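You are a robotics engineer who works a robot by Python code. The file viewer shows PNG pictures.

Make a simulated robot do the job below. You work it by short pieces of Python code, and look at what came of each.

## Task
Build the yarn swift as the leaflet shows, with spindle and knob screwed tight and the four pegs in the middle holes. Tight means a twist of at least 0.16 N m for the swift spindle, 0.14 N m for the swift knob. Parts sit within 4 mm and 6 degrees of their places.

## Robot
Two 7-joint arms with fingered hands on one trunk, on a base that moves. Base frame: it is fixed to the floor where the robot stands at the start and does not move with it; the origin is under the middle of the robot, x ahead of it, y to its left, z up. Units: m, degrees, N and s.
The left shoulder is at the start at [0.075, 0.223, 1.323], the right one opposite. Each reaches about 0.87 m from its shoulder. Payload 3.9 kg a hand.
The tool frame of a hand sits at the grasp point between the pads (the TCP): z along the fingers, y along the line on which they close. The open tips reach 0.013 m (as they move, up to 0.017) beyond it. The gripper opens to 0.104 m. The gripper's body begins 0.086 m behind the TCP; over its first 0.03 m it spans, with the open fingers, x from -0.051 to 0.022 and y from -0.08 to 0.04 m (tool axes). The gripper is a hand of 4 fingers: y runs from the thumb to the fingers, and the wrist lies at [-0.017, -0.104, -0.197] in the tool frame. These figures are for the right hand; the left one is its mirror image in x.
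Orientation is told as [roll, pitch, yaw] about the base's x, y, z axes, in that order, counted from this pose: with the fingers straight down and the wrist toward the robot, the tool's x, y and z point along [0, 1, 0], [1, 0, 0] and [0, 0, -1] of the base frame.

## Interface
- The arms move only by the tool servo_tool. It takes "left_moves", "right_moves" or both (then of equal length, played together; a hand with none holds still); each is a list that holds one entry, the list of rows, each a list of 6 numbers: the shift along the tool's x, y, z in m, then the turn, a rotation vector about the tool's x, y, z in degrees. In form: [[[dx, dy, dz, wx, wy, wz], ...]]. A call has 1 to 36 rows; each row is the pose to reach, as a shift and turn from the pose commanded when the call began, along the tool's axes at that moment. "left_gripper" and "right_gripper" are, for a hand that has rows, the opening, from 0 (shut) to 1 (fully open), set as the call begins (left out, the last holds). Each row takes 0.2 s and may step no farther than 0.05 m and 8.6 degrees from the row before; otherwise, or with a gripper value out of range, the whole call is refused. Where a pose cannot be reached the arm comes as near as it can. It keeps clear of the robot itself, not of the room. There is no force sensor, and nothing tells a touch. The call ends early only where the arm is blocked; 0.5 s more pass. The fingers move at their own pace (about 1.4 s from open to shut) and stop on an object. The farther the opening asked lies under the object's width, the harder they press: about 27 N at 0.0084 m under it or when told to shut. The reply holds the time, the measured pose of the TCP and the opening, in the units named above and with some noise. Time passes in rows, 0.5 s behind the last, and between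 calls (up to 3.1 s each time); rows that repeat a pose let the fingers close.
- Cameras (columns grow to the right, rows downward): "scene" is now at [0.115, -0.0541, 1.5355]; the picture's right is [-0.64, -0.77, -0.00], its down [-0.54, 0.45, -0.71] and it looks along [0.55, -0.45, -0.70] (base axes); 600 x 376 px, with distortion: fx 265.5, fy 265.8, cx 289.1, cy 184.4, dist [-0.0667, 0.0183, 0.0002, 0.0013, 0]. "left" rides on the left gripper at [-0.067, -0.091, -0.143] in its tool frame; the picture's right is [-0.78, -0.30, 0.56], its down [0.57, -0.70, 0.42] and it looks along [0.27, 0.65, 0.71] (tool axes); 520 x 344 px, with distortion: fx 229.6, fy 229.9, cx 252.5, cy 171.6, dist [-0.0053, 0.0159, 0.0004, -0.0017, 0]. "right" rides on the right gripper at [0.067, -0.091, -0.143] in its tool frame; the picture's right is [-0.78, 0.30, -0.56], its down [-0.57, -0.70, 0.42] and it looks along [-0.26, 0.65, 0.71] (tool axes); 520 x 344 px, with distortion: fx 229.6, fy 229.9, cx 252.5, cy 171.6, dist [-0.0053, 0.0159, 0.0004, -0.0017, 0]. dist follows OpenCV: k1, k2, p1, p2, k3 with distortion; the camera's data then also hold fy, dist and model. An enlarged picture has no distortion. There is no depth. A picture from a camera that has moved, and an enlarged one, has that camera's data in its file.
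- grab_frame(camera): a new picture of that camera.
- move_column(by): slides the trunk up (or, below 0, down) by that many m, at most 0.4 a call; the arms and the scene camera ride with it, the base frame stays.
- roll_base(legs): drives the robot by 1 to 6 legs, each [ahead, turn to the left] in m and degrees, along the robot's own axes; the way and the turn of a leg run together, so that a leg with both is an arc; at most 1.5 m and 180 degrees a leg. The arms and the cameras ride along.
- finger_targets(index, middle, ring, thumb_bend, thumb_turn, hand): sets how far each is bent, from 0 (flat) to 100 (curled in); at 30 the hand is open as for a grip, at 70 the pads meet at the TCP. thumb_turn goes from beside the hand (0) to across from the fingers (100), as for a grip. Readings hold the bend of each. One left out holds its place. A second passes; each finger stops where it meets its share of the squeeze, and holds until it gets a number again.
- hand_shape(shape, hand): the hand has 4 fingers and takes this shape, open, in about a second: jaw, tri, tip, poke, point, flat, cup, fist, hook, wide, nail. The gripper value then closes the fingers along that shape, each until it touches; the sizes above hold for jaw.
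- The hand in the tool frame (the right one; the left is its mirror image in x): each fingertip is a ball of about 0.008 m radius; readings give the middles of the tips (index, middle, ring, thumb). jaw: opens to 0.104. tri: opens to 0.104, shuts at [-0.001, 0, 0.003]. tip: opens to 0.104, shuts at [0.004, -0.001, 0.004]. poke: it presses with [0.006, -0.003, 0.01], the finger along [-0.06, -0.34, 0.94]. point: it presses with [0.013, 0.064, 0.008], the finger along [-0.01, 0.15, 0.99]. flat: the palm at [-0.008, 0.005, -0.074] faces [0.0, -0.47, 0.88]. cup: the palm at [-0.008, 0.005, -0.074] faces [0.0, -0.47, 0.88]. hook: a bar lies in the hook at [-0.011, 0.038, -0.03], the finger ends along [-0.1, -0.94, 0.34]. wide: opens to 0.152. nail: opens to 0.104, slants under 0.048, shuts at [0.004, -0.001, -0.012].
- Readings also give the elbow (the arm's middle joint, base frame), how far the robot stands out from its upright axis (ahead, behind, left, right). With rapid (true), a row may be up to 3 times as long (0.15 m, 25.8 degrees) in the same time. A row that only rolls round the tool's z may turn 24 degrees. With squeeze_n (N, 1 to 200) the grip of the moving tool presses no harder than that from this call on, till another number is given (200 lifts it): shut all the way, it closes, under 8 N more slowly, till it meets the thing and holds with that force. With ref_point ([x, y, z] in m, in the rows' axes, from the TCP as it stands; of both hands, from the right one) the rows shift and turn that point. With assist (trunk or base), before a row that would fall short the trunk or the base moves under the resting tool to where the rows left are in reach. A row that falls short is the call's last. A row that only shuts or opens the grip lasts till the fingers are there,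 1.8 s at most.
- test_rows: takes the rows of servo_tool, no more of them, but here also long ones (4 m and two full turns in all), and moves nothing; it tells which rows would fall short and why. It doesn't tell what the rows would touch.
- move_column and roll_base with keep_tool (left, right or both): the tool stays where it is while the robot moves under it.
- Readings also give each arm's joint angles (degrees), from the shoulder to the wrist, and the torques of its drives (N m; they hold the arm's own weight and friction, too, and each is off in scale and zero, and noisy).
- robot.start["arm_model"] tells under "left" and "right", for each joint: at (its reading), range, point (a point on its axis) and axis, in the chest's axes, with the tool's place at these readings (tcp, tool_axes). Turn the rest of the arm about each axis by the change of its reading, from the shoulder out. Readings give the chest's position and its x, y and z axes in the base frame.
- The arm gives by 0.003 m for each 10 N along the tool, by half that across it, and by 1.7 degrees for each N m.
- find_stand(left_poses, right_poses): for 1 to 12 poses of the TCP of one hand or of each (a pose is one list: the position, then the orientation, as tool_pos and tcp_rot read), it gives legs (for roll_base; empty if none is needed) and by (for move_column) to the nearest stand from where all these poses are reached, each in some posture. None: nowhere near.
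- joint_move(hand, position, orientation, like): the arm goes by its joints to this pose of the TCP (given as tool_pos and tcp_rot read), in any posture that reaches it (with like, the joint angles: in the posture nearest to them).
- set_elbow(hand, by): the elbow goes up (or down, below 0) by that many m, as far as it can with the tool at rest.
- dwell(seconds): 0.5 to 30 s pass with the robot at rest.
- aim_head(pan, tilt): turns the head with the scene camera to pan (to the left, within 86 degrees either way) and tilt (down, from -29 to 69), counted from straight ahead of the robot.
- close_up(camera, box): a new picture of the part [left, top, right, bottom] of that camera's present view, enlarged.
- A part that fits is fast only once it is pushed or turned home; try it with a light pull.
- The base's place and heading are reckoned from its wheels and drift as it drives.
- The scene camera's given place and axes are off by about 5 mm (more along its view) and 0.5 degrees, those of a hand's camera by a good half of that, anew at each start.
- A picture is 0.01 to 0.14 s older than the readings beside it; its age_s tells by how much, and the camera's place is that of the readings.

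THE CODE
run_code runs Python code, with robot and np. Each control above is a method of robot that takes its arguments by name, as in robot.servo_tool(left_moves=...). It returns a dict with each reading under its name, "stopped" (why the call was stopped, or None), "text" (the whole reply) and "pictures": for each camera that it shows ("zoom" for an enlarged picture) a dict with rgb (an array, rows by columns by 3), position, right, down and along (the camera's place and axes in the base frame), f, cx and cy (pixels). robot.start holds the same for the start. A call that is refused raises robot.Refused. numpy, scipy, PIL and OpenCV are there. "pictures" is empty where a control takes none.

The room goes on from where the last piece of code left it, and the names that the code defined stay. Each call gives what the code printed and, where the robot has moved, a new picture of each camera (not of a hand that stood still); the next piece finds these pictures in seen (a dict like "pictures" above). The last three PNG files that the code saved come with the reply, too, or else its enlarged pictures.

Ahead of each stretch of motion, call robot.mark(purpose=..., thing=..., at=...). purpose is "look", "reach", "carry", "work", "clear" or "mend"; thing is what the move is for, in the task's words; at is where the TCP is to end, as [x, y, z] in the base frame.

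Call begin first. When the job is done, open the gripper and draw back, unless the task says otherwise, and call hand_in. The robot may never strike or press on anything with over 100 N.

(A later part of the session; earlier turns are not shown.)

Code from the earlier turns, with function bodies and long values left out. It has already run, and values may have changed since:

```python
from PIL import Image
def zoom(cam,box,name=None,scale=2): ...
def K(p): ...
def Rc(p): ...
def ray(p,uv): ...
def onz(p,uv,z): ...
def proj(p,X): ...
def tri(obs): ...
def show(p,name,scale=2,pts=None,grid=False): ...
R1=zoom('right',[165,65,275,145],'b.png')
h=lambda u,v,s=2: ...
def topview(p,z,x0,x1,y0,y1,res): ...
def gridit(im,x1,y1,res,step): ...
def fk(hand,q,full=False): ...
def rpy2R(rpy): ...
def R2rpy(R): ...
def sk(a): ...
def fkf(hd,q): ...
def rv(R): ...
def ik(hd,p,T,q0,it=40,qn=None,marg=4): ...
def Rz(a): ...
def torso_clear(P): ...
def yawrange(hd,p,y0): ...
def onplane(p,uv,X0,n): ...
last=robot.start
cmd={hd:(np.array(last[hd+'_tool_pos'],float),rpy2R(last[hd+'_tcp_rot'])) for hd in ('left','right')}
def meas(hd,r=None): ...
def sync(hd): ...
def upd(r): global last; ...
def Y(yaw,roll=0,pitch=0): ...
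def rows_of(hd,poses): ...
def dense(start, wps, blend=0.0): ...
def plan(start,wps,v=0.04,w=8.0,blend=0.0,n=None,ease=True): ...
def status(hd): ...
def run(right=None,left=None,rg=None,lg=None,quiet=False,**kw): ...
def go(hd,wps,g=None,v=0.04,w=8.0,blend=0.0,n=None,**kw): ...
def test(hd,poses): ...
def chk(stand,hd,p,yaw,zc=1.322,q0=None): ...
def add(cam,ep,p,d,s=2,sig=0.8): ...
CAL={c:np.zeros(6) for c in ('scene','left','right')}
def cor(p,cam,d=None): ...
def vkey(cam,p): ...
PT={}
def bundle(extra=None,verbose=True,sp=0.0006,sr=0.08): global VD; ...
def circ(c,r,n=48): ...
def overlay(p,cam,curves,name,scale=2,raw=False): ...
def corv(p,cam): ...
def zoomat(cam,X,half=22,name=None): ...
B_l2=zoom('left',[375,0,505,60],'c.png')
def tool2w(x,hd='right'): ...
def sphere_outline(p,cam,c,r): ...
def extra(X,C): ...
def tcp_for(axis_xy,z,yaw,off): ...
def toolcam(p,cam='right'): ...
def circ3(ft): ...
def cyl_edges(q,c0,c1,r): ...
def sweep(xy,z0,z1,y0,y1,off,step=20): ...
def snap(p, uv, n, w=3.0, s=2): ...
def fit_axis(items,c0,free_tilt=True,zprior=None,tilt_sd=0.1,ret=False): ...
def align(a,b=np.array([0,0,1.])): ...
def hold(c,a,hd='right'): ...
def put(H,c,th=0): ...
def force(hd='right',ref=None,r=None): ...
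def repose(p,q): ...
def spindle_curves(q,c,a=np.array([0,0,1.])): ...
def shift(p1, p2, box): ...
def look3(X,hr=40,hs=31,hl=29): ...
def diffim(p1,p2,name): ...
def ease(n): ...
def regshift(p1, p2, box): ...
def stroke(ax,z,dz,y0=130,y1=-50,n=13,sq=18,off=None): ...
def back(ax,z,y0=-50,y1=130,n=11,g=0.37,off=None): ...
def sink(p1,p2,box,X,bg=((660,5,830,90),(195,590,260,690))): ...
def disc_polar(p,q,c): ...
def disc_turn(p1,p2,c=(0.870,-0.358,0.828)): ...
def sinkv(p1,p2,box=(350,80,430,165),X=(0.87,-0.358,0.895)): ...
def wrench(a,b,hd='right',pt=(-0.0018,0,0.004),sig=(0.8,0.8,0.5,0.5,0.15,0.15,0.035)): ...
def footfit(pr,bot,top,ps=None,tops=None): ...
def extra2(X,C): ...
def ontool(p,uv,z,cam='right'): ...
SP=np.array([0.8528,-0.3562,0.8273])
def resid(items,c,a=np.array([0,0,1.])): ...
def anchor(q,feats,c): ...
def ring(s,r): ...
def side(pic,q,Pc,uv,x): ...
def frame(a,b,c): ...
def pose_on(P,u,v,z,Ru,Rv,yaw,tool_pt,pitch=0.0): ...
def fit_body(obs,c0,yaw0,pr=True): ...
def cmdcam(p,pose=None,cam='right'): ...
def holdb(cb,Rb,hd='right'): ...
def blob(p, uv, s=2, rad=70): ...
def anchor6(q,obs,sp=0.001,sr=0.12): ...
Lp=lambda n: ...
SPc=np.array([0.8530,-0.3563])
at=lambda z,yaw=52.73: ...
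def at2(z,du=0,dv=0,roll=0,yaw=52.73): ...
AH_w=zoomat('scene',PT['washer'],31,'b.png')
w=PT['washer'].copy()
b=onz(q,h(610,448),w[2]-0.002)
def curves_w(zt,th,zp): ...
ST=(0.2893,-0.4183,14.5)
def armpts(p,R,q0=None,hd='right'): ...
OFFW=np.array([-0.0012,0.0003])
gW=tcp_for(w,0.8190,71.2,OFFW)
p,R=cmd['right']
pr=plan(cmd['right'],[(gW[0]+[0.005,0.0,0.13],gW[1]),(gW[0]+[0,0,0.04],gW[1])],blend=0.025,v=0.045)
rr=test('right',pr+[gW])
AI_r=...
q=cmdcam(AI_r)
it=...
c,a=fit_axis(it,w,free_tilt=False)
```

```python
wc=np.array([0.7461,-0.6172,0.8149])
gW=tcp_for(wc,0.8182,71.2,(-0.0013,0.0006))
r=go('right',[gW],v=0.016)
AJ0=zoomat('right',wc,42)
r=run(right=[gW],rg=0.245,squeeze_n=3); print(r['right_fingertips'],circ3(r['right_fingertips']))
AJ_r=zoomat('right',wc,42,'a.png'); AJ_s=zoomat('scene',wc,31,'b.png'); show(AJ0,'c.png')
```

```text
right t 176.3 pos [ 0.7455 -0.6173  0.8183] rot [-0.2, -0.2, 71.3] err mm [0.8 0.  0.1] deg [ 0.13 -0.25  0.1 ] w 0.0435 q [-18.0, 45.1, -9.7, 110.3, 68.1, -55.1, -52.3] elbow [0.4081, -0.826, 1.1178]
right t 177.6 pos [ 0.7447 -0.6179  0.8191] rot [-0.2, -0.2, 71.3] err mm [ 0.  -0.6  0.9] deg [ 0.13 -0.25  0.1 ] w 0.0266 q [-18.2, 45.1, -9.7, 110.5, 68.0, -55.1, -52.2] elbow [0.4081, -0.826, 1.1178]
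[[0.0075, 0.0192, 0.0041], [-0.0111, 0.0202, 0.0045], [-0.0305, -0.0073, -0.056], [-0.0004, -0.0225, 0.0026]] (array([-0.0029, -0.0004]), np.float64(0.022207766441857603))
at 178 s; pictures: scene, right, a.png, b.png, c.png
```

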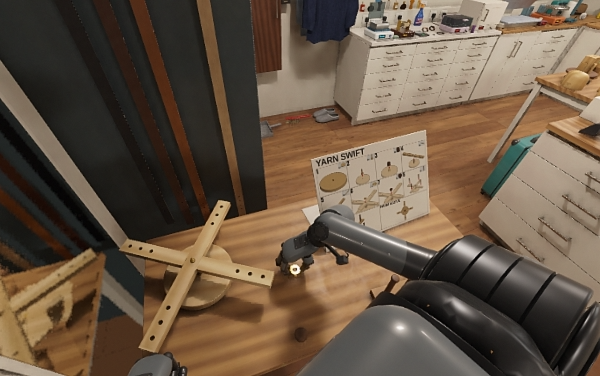

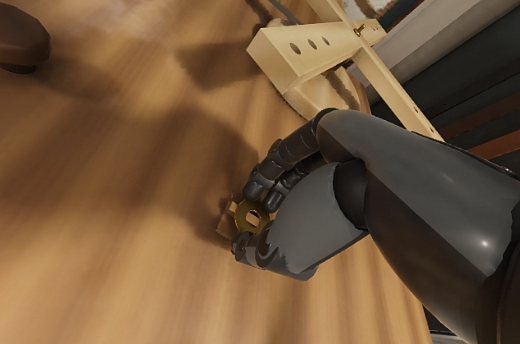

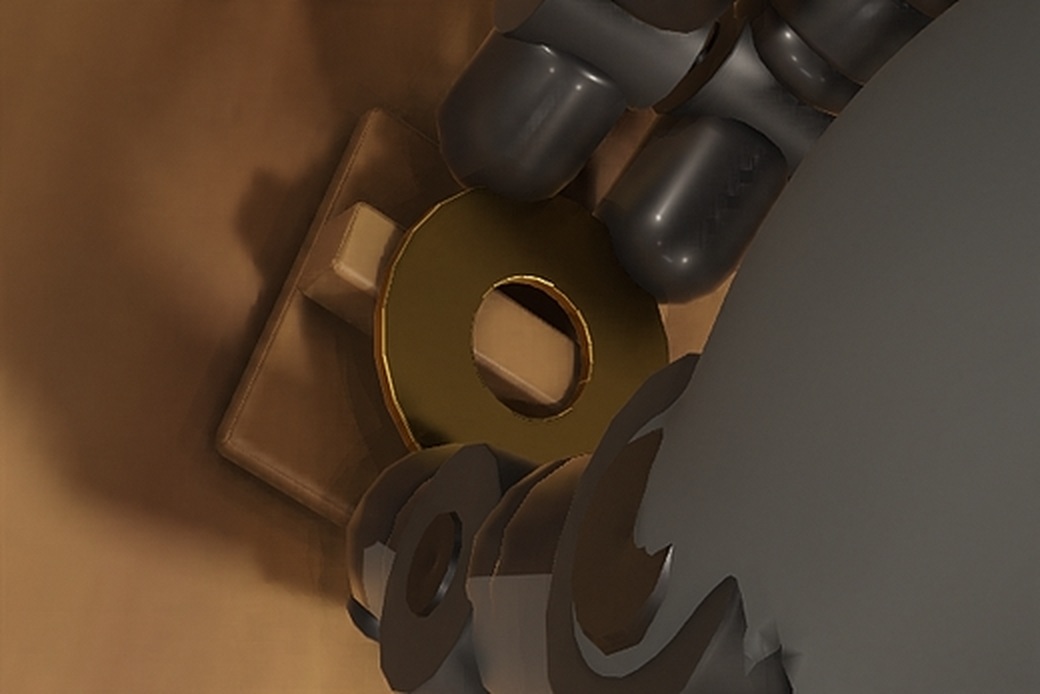

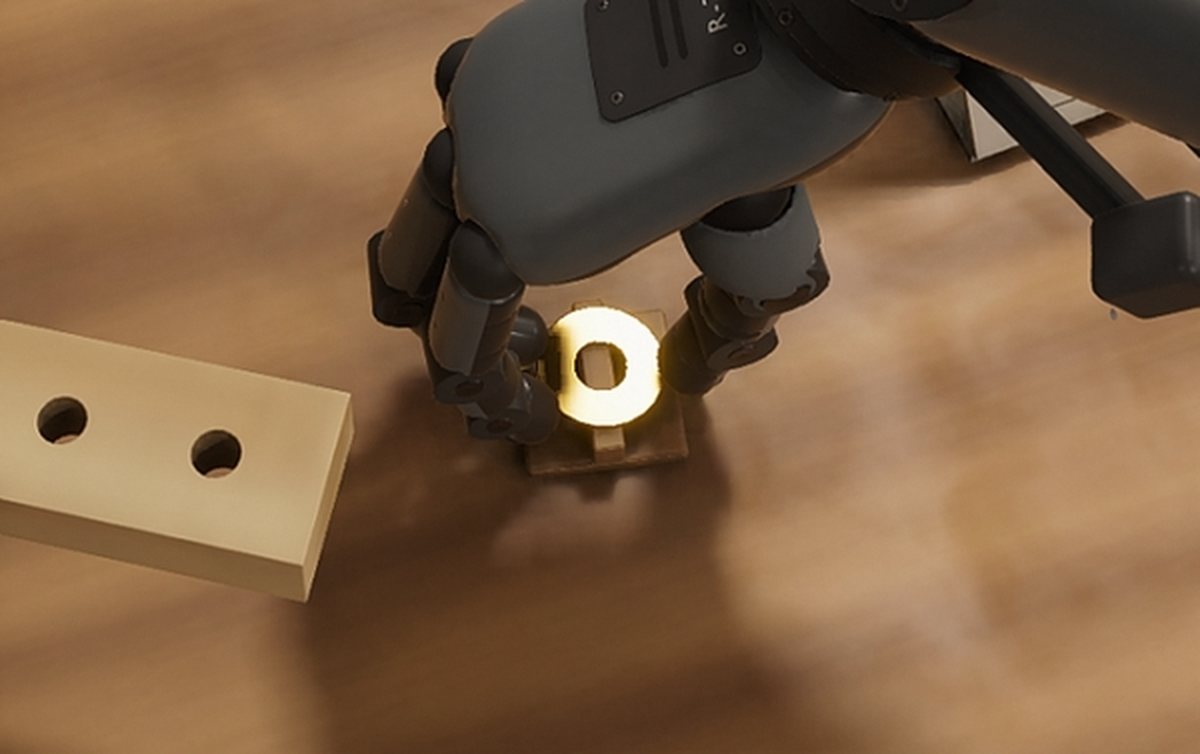

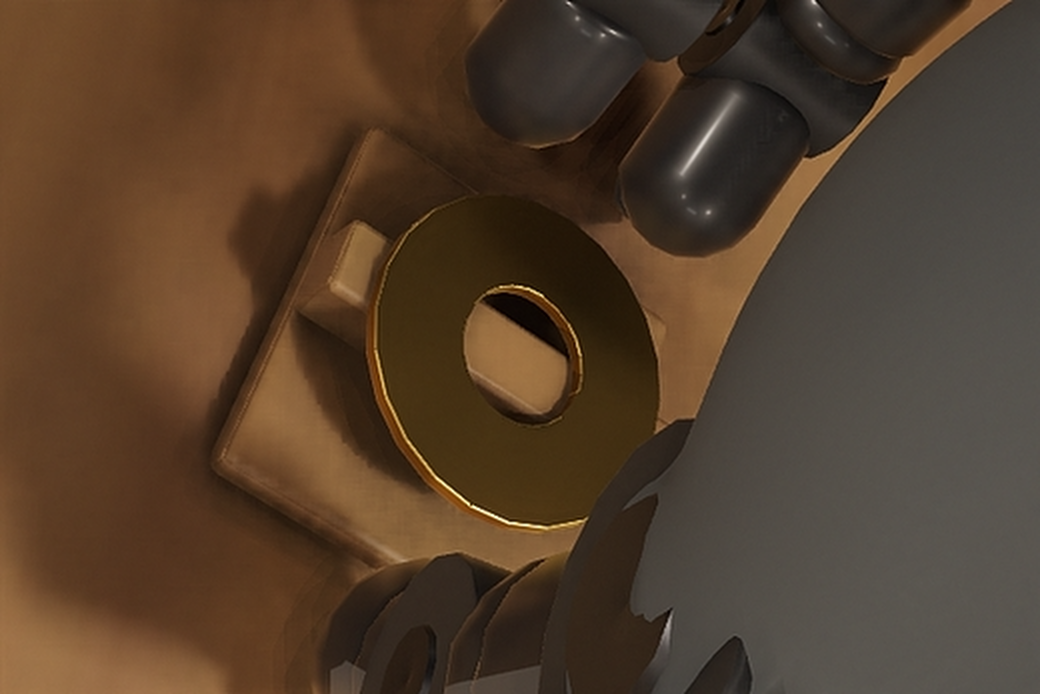

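```python
import inspect
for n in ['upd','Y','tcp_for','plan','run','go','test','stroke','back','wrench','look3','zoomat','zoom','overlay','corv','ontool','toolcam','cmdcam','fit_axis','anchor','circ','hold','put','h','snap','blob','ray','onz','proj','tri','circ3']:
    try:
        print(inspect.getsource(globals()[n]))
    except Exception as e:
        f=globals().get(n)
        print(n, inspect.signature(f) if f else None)
print(cmd)
print({k:v for k,v in last.items() if k not in ('pictures','text')})
```

```text
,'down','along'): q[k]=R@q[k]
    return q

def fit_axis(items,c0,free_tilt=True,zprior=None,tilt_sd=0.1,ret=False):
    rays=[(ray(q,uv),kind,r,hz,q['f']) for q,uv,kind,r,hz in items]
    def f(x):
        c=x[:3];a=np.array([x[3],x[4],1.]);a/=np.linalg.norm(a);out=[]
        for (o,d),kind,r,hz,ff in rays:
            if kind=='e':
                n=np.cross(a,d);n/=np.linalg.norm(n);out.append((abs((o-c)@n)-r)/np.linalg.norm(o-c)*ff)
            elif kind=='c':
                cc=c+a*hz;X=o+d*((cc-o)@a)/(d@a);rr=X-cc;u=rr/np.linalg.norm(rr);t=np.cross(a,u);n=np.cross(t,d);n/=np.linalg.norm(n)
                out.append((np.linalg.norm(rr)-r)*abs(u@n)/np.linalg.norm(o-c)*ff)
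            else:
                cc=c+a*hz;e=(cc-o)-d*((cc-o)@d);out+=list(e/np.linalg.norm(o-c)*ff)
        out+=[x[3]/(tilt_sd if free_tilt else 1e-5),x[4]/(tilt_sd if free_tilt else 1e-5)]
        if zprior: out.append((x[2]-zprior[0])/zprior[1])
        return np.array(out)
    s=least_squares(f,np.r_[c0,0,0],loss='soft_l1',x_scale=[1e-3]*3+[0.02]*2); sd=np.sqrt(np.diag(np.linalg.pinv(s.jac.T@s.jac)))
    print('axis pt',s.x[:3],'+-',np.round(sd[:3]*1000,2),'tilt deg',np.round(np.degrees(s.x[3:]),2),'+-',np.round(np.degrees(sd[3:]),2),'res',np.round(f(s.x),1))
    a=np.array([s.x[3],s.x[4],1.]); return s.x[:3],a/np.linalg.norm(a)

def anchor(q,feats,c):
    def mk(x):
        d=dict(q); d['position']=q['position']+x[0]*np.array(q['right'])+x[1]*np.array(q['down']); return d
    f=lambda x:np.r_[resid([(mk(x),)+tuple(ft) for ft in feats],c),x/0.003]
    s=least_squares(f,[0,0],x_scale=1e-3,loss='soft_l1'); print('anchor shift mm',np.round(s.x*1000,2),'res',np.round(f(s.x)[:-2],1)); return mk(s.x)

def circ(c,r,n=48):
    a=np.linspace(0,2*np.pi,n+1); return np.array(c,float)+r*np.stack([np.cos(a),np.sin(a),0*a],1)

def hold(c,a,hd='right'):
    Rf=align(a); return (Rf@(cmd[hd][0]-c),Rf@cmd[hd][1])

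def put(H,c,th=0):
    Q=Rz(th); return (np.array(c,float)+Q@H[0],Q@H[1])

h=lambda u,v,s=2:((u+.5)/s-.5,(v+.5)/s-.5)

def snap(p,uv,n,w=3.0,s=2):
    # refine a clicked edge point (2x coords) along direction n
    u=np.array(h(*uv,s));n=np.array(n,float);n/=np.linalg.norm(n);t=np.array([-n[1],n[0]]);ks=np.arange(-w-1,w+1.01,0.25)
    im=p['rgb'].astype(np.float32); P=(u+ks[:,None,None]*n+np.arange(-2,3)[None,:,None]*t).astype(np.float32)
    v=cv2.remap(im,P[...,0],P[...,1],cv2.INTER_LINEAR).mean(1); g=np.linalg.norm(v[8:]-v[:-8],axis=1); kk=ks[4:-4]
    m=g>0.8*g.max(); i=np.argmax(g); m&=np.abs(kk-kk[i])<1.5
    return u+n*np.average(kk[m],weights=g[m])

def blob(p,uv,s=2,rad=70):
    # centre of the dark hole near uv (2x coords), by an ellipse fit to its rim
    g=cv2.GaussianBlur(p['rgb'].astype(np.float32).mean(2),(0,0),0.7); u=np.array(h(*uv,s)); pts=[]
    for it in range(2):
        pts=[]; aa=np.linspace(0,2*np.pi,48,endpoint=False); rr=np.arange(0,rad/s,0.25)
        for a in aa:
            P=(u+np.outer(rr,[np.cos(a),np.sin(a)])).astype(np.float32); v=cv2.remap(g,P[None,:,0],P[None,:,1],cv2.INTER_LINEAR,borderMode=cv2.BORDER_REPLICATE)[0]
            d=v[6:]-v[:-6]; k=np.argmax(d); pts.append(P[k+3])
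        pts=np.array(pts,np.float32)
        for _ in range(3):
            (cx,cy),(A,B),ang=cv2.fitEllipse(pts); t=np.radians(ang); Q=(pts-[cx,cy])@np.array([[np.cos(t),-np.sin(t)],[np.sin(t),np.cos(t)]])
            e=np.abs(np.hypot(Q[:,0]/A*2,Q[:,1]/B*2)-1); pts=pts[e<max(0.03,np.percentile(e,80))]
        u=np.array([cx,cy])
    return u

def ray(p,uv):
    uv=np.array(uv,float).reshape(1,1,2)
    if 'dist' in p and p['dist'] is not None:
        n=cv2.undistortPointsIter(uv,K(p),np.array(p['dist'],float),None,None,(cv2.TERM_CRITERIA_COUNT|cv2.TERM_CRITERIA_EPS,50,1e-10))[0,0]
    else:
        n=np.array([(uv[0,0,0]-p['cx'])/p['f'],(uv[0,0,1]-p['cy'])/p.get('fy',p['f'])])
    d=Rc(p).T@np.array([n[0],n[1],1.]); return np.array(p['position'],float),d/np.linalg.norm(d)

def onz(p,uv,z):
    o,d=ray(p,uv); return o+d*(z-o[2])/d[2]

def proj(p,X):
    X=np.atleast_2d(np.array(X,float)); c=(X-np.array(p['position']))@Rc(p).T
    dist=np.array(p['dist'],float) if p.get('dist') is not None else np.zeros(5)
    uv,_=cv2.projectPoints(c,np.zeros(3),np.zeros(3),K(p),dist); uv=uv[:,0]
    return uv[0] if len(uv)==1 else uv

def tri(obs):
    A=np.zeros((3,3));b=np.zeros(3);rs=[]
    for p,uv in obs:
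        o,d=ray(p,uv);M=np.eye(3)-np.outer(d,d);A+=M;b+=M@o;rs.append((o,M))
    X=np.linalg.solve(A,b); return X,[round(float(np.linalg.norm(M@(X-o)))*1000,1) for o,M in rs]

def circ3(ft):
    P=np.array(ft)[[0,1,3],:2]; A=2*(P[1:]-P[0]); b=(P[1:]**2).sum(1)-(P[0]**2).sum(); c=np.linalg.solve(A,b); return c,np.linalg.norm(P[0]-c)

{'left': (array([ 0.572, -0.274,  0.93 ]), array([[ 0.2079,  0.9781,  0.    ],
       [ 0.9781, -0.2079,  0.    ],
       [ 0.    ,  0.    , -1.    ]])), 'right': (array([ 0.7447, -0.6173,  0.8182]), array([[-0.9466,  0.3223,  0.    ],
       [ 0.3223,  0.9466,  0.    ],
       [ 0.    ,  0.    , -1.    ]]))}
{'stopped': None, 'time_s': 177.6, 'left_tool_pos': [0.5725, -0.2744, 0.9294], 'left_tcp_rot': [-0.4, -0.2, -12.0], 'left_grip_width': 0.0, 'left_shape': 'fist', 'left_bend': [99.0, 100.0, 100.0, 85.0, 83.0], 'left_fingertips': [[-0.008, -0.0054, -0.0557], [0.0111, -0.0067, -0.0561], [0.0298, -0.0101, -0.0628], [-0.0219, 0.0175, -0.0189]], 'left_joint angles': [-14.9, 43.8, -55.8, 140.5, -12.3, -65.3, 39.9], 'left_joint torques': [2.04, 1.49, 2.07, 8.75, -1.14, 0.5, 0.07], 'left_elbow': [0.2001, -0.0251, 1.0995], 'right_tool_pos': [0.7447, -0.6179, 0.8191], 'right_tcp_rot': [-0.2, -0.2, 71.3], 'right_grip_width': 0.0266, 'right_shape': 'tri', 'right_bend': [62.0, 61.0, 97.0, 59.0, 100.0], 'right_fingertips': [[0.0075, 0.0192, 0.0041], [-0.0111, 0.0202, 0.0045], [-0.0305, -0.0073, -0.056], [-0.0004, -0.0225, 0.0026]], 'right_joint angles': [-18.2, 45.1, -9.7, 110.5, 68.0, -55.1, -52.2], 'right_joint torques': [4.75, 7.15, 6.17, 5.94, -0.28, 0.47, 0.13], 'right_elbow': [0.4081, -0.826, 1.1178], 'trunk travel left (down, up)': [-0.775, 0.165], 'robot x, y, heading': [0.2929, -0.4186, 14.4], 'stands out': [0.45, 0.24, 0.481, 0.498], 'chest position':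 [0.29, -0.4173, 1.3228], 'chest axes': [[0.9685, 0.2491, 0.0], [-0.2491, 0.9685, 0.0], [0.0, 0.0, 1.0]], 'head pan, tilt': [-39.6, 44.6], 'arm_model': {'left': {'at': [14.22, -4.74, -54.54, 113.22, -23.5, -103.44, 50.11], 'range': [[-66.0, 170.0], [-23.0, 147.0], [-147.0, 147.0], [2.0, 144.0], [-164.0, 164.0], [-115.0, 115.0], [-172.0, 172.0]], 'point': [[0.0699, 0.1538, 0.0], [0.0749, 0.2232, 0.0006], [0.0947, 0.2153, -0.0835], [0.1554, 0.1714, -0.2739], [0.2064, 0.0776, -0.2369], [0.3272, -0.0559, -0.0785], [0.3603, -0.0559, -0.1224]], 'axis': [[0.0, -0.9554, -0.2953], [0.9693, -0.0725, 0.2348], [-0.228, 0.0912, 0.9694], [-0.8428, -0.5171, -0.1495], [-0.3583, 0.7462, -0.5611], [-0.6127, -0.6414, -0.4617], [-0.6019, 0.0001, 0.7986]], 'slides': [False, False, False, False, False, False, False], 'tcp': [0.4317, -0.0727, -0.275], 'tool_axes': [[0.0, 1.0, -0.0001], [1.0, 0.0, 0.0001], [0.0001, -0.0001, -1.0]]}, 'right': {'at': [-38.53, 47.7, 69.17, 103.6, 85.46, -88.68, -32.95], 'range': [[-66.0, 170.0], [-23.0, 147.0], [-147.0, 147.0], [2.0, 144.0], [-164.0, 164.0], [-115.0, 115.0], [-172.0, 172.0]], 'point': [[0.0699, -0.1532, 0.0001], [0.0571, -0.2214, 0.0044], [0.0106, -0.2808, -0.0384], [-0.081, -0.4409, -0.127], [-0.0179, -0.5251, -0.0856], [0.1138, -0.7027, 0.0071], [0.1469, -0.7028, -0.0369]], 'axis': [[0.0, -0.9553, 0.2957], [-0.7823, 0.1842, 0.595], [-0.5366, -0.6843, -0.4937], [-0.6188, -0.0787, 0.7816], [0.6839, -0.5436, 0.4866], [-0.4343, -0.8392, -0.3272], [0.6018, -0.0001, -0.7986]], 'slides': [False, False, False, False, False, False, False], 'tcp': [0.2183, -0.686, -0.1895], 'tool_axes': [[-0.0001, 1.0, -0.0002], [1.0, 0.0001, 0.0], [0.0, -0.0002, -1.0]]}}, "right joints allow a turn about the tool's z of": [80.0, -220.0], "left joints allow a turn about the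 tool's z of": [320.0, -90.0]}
at 178 s; pictures: none, as the robot has not moved
```

```python
W0_r=zoomat('right',np.array([0.7447,-0.6179,0.815]),45,'W0_r')
W0_s=zoom('scene',[0,0,600,376],'W0_s')
```

```text
Traceback (most recent call last):
  File "code87", line 1, in <module>
    W0_r=zoomat('right',np.array([0.7447,-0.6179,0.815]),45,'W0_r')
  File "code17", line 17, in zoomat
    return zoom(cam,[c[0]-hw,c[1]-half,c[0]+hw,c[1]+half],name)
  File "code2", line 8, in zoom
    im=Image.fromarray(p['rgb']); im=im.resize((im.width*scale,im.height*scale),Image.LANCZOS); im.save(name)
                                                                                                ~~~~~~~^^^^^^
ValueError: unknown file extension:
at 178 s; pictures: 457_zoom.png
```

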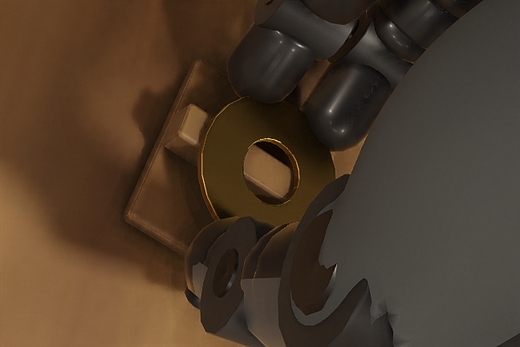

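```python
p0,R0=cmd['right']
hov=tcp_for(SPc[:2],0.926,75,(-0.002,0.0))
robot.mark(purpose='carry',thing='washer',at=[float(x) for x in hov[0]])
ps=[(p0+np.array([0,0,dz]),R0) for dz in (0.003,0.008,0.016,0.026)]
r=run(right=ps)
print(r['right_fingertips'],r['right_grip_width'])
W1_r=zoomat('right',cmd['right'][0]-[0,0,0.003],45,'W1_r.png')
```

```text
right t 178.8 pos [ 0.7456 -0.6173  0.8456] rot [-0.3, -0.1, 71.3] err mm [0.9 0.  1.4] deg [-0.2  -0.27 71.3 ] w 0.027 q [-19.6, 47.0, -7.4, 114.9, 68.6, -56.9, -49.4] elbow [0.4024, -0.8341, 1.1279]
[[0.0094, 0.0209, 0.0042], [-0.0111, 0.0202, 0.0045], [-0.0298, -0.0072, -0.054], [-0.0002, -0.0206, 0.0022]] 0.027
at 179 s; pictures: scene, right, W1_r.png
```

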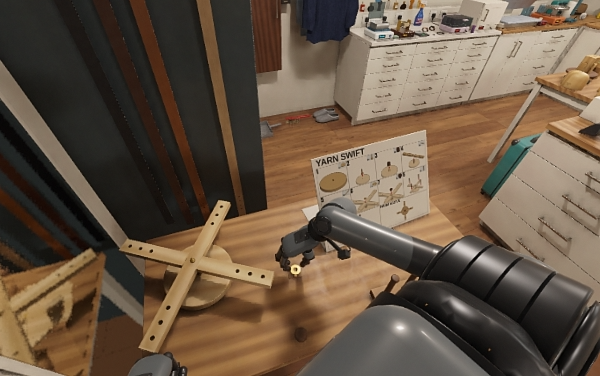

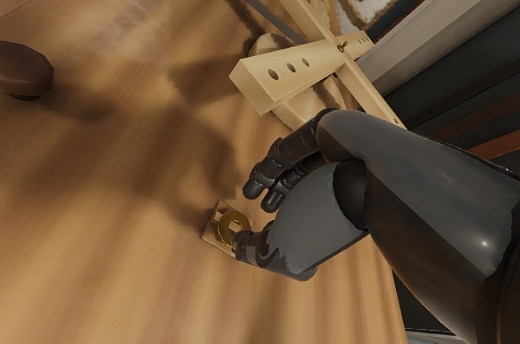

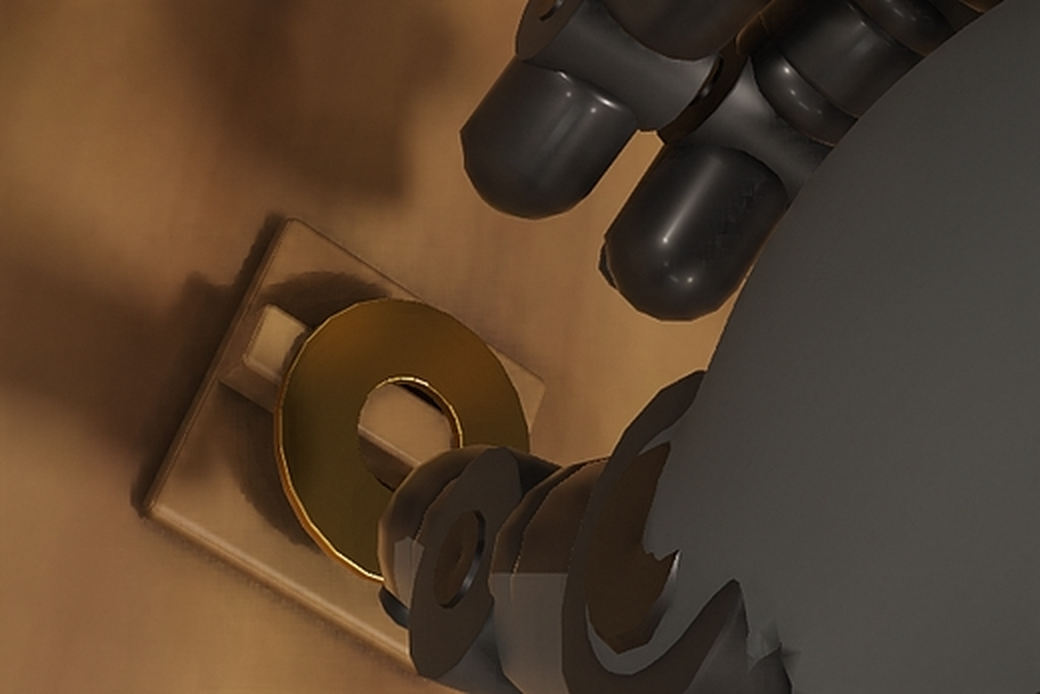

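```python
W1_r2=zoomat('right',np.array([0.7447,-0.6179,0.812]),29,'W1_r2.png')
W1_s=zoomat('scene',np.array([0.7447,-0.6179,0.812]),16,'W1_s.png')
W1_l=zoomat('left',np.array([0.7447,-0.6179,0.812]),20,'W1_l.png')
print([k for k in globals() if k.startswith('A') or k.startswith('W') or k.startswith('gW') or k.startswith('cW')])
print(PT.keys())
```

```text
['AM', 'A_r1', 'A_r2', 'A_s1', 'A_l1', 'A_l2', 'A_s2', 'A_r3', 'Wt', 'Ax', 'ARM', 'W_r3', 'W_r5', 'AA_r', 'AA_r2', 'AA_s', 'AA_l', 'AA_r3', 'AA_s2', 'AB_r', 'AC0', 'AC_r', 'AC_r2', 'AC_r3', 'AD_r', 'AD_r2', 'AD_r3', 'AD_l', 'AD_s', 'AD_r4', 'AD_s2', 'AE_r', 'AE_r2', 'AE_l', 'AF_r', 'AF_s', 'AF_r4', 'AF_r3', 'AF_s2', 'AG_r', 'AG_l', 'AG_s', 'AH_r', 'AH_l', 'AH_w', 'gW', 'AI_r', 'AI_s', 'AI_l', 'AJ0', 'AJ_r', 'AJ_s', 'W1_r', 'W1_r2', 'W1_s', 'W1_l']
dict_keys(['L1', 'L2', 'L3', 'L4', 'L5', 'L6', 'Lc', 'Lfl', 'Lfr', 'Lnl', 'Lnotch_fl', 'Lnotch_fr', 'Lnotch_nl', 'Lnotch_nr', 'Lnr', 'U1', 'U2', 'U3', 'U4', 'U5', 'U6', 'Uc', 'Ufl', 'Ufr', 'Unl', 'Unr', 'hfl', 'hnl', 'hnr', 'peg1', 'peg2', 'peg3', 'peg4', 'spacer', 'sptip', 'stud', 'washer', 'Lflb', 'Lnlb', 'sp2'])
at 179 s; pictures: W1_r2.png, W1_s.png, W1_l.png
```

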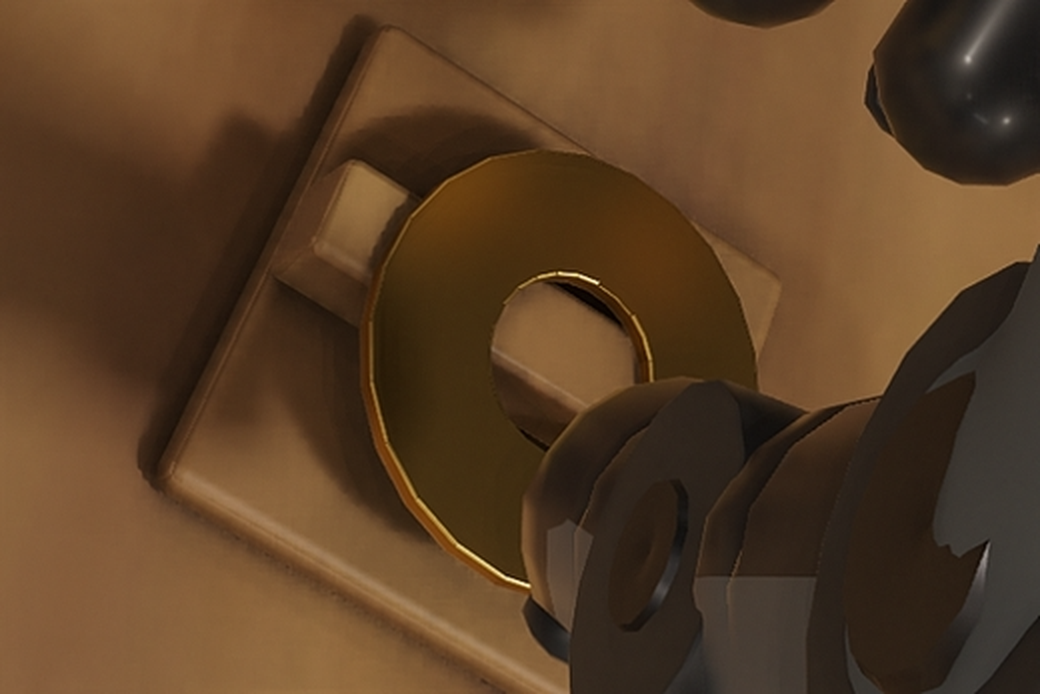

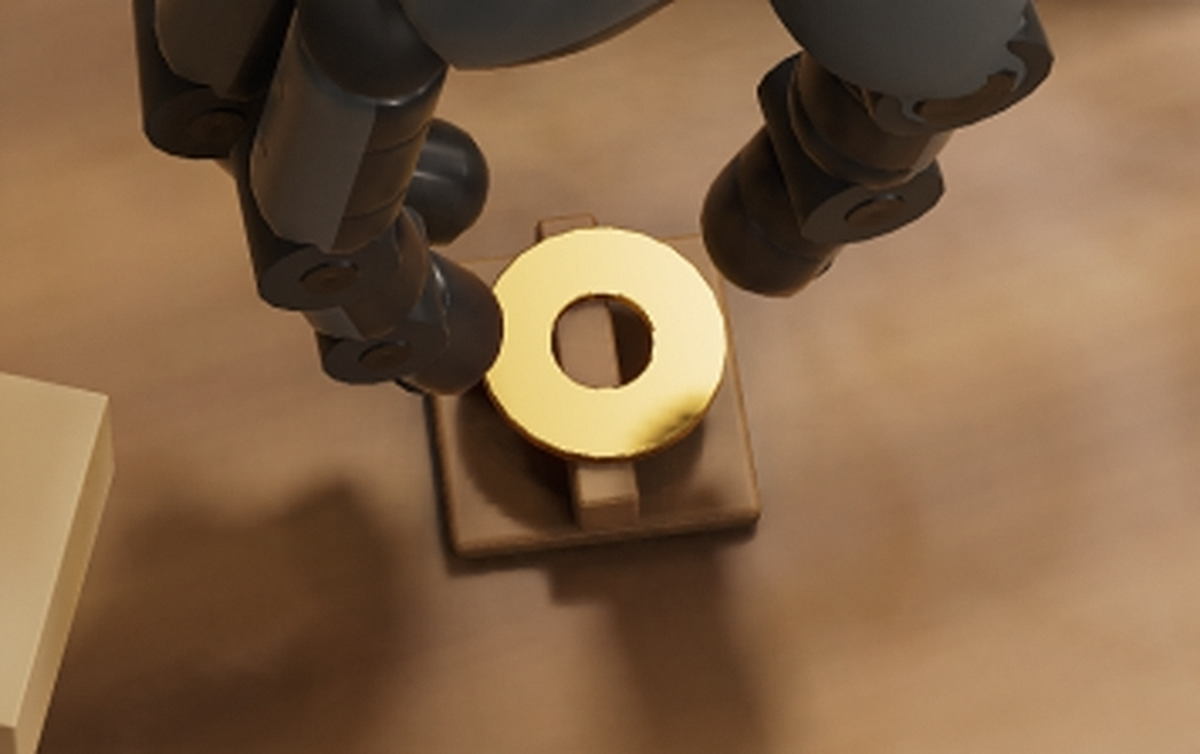

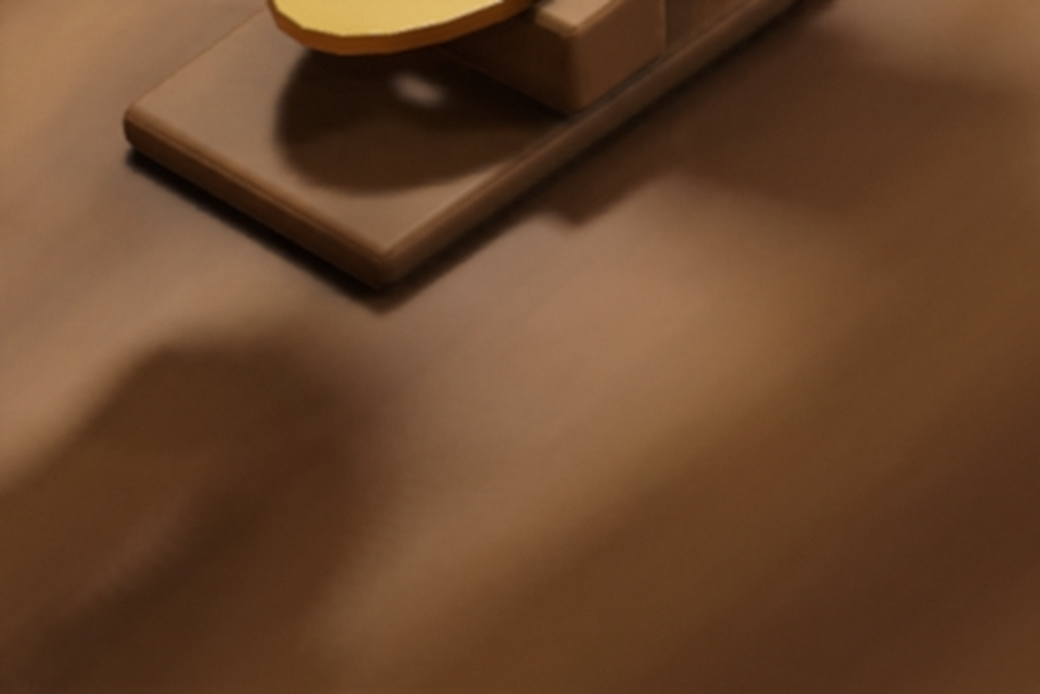

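```python
p=robot.grab_frame(camera='left')['pictures']['left']
Image.fromarray(p['rgb']).resize((1040,688),Image.LANCZOS).save('W1_lf.png')
print(proj(cor(p,'left'),np.array([0.7447,-0.6179,0.812])), PT['washer'])
print(circ3([[0.0075,0.0192,0.0041],[-0.0111,0.0202,0.0045],[0,0,0],[-0.0004,-0.0225,0.0026]]),circ3(last['right_fingertips']))
Image.fromarray(AJ_s['rgb']).resize((1200,752),Image.LANCZOS).save('AJ_s_.png')
Image.fromarray(AJ_r['rgb']).resize((1040,688),Image.LANCZOS).save('AJ_r_.png')
print(CAL)
```

```text
[409.7261  -4.151 ] [ 0.7466 -0.617   0.8155]
(array([-0.0029, -0.0004]), np.float64(0.022207766441857603)) (array([-0.0002,  0.0013]), np.float64(0.021858341498137087))
{'scene': array([-0.0008, -0.0002, -0.0067,  0.0031,  0.002 ,  0.0013]), 'left': array([-0.002 ,  0.0011, -0.0008, -0.0066,  0.001 ,  0.0003]), 'right': array([-0.0013,  0.001 ,  0.0067, -0.0042, -0.0071,  0.0027])}
at 179 s; pictures: W1_lf.png, AJ_s_.png, AJ_r_.png
```

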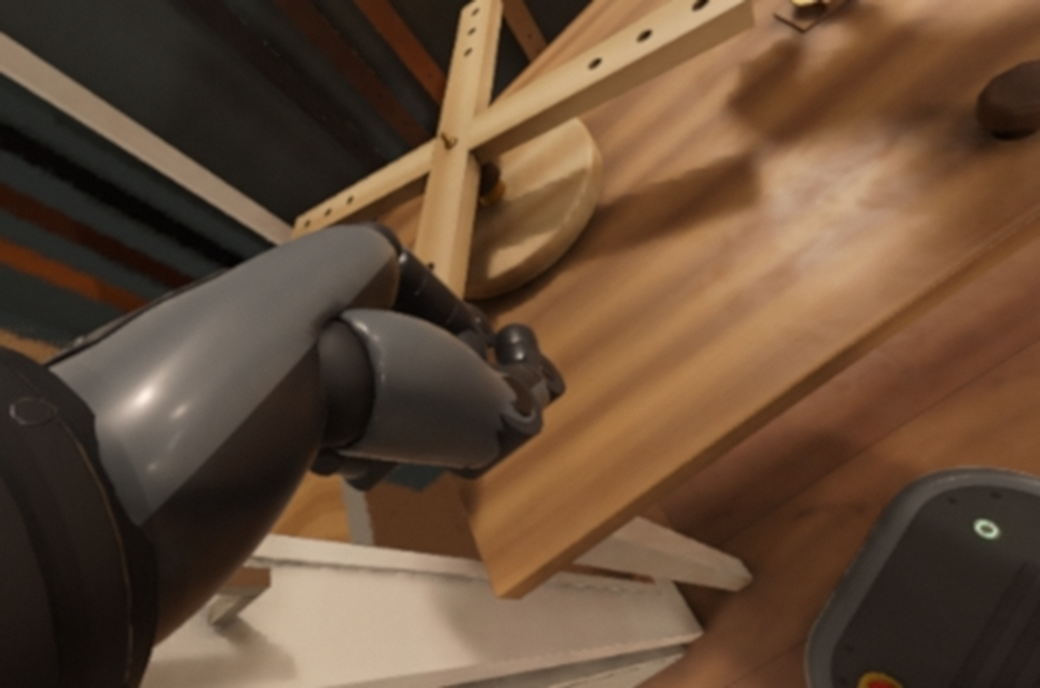

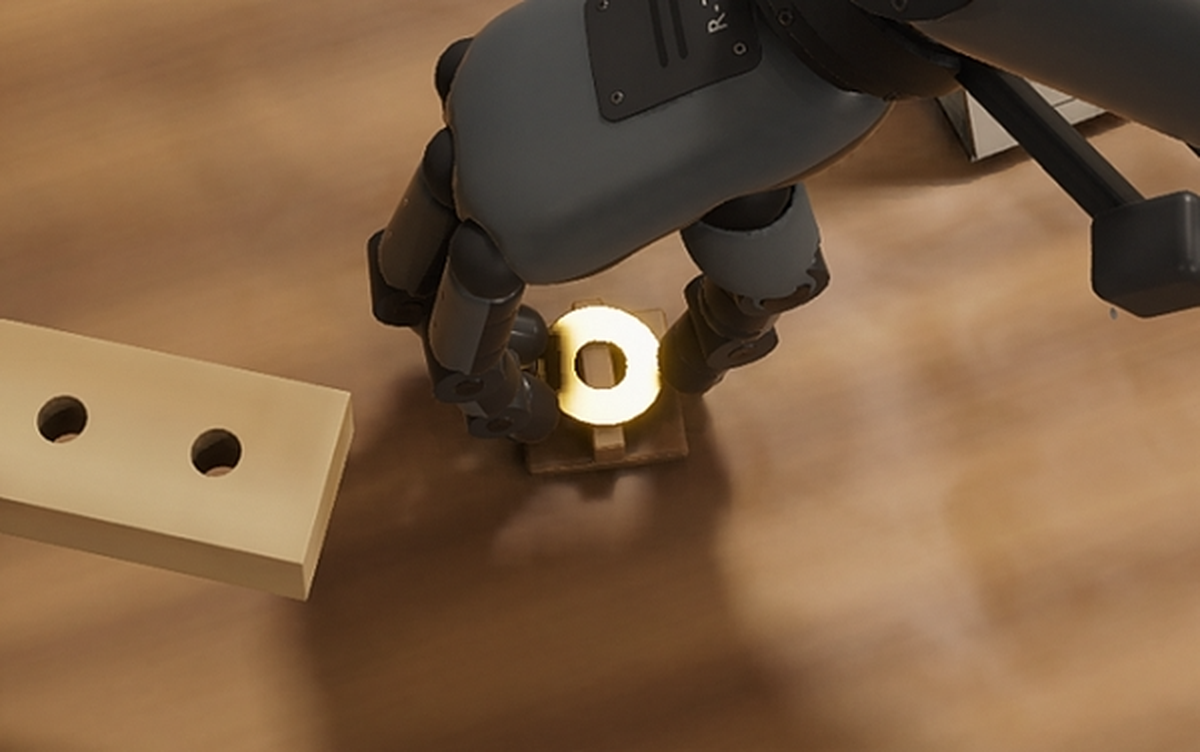

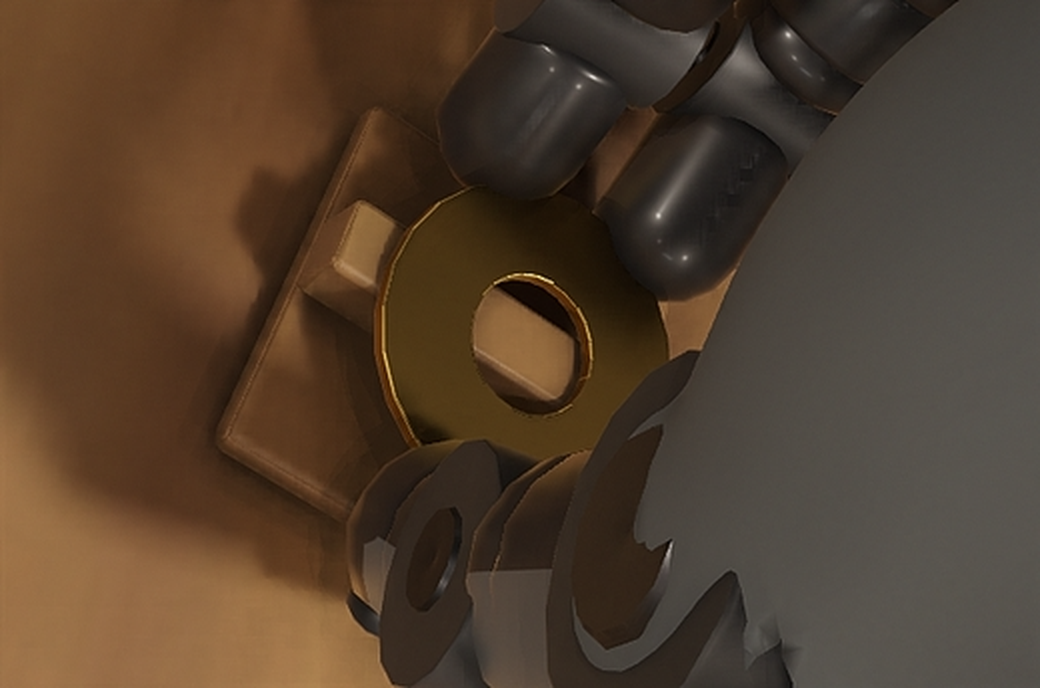

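```python
qr=corv(W1_r2,'right');qs=corv(W1_s,'scene');ql=corv(W1_l,'left')
it=[]
for uv in [(410,215),(460,173),(540,150),(600,160),(680,210),(740,295),(372,330),(378,410),(420,505),(490,570)]: it.append((qr,h(*uv),'c',0.016,0))
for uv in [(600,227),(690,258),(725,340),(692,424),(604,456),(520,425),(525,255)]: it.append((qs,h(*uv),'c',0.016,0))
for uv in [(275,5),(300,27),(350,37),(420,31),(490,6)]: it.append((ql,h(*uv),'c',0.016,0))
it.append((qs,h(602,341),'p',0,0))
cW,aW=fit_axis(it,np.array([0.7447,-0.6179,0.815]),free_tilt=False)
cW2,aW2=fit_axis(it,cW,free_tilt=True)
cur=lambda c:[circ(c,0.016),circ(c,0.00655),circ(c-[0,0,0.0016],0.016)]
P=np.array(last['right_tool_pos']);R=rpy2R(last['right_tcp_rot'])
def sph(q,X,r):
    d=X-q['position'];d/=np.linalg.norm(d);u=np.cross(d,[0,0,1]);u/=np.linalg.norm(u);v=np.cross(d,u);a=np.linspace(0,2*np.pi,40)
    return X+r*(np.outer(np.cos(a),u)+np.outer(np.sin(a),v))
ft=[P+R@np.array(f) for f in np.array(last['right_fingertips'])[[0,1,3]]]
overlay(W1_r,'right',cur(cW)+[sph(corv(W1_r,'right'),f,0.008) for f in ft],'o1.png')
overlay(W1_s,'scene',cur(cW)+[sph(qs,f,0.008) for f in ft],'o2.png')
overlay(W1_l,'left',cur(cW),'o3.png')
```

```text
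axis pt [ 0.7476 -0.6196  0.815 ] +- [0.11 0.07 0.15] tilt deg [ 0. -0.] +- [0. 0.] res [ 1.1 -0.2 -0.1 -0.3 -0.3  0.6 -0.3  0.   0.4 -0.1 -1.1  0.4 -1.3 -0.  -0.7 -0.8 -2.5  1.5  0.7 -0.3 -0.4 -1.7  0.5 -0.5  0.3  0.  -0. ]
axis pt [ 0.7476 -0.6195  0.8149] +- [0.13 0.08 0.21] tilt deg [ 0.74 -0.62] +- [0.71 0.7 ] res [ 1.4 -0.2 -0.4 -0.5 -0.1  1.3  0.1  0.2  0.3 -0.5 -0.4  0.9 -1.2  0.1 -0.4 -0.7 -2.1  1.3  0.5 -0.2 -0.  -1.2  0.4 -0.3  0.3  0.1 -0.1]
at 179 s; pictures: o1.png, o2.png, o3.png
```

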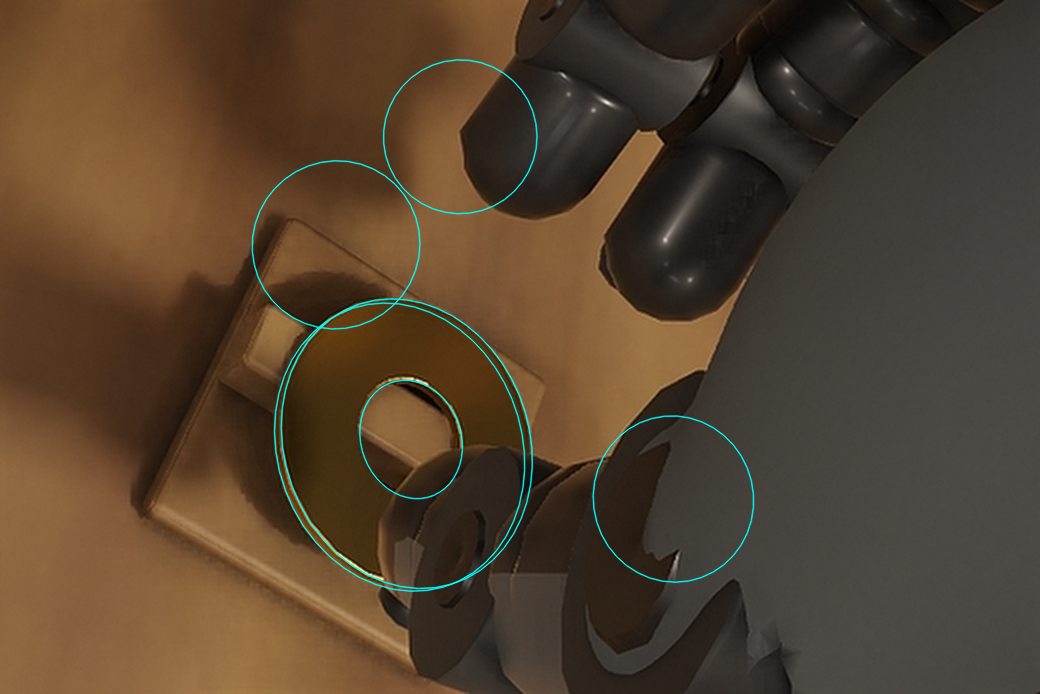

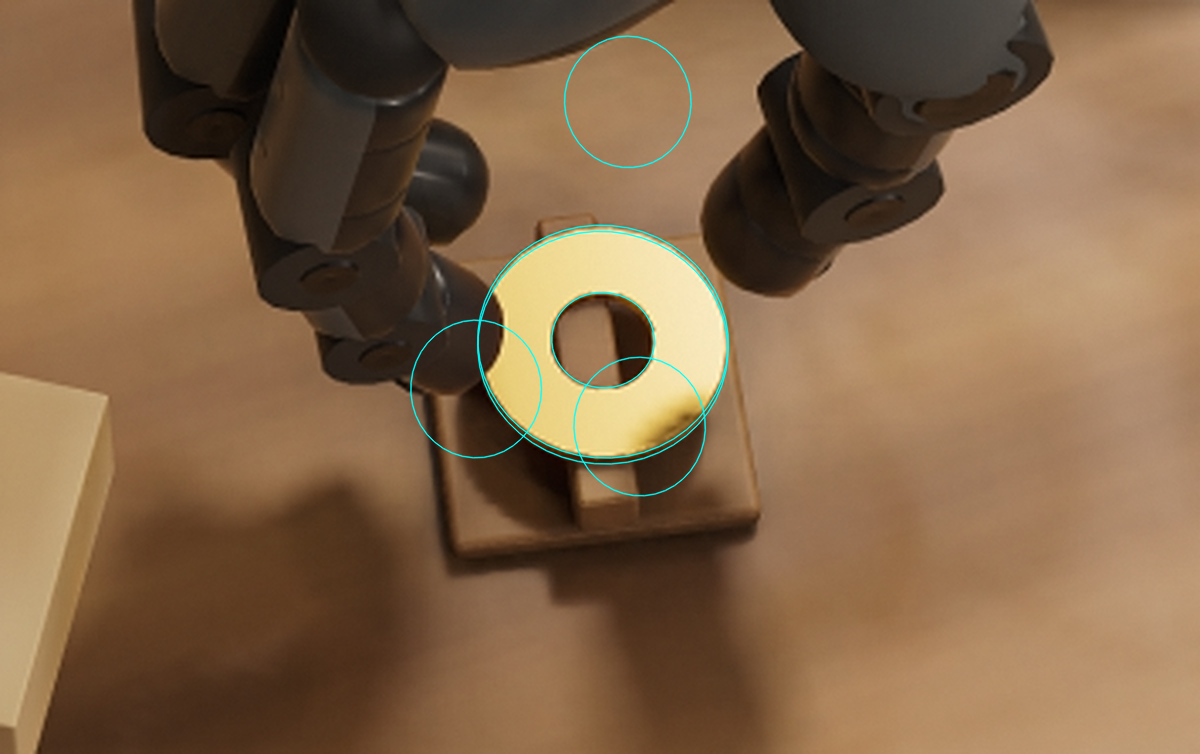

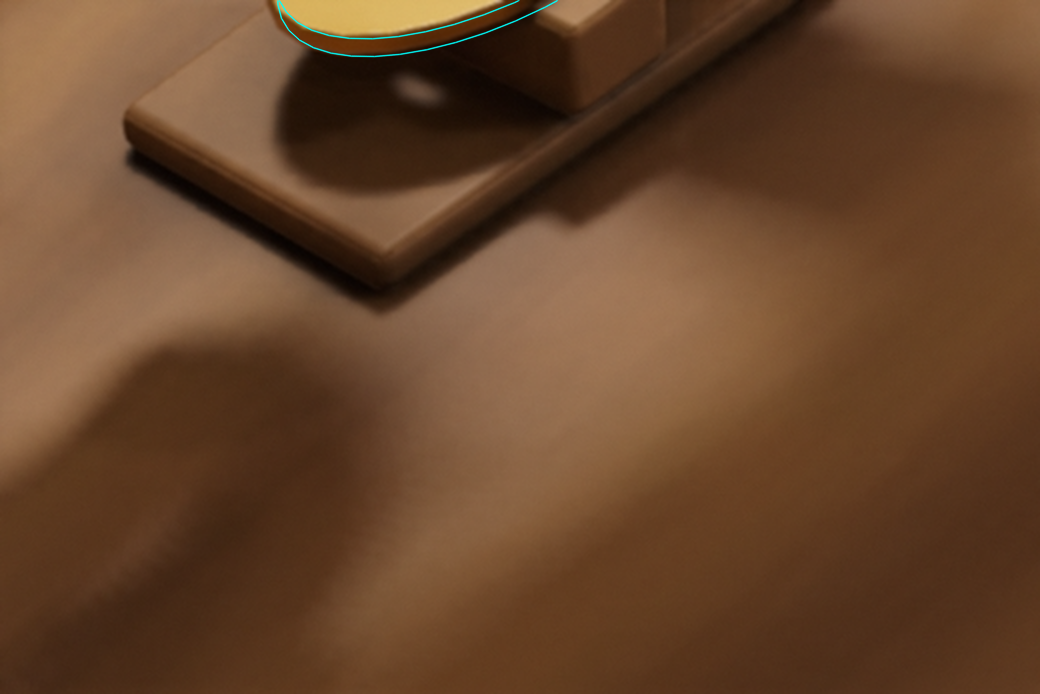

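```python
R0=np.array([[0,1,0],[1,0,0],[0,0,-1.]])
import types
used=set()
def names(co):
    s=set(co.co_names)
    for c in co.co_consts:
        if isinstance(c,types.CodeType): s|=names(c)
    return s
for k,v in list(globals().items()):
    if isinstance(v,types.FunctionType) and v.__globals__ is globals(): used|=names(v.__code__)
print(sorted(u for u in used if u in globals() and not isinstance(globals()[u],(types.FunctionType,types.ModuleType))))
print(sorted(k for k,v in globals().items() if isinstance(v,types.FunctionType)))
status('right')
Pm,Rm=meas('right')
ft=[Pm+Rm@np.array(f) for f in np.array(last['right_fingertips'])[[0,1,3]]]
overlay(W1_r,'right',cur(cW)+[sph(corv(W1_r,'right'),f,0.008) for f in ft],'o1.png')
overlay(W1_s,'scene',cur(cW)+[sph(qs,f,0.008) for f in ft],'o2.png')
```

```text
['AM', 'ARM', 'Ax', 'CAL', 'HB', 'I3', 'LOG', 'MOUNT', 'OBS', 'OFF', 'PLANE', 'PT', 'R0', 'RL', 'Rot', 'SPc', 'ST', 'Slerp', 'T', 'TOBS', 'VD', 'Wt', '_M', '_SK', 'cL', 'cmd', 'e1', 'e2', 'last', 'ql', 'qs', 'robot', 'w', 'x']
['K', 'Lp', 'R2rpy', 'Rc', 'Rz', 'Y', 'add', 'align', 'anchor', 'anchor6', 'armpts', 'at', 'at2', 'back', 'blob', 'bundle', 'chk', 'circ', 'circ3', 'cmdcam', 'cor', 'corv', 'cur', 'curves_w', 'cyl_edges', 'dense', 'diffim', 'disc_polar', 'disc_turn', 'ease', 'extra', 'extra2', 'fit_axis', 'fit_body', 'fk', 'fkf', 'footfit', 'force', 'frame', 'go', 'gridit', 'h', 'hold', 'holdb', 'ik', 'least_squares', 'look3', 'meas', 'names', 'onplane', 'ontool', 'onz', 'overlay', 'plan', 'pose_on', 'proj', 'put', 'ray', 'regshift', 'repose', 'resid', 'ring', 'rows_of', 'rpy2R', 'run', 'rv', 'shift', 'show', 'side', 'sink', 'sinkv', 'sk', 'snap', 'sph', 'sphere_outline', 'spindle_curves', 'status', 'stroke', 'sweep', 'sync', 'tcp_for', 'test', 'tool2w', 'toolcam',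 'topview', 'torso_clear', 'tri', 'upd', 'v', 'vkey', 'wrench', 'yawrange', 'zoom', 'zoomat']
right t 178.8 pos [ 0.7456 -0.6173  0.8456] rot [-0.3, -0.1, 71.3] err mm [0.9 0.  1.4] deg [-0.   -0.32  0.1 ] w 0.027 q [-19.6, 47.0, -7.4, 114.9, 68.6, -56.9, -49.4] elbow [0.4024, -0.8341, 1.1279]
at 179 s; pictures: o1.png, o2.png
```

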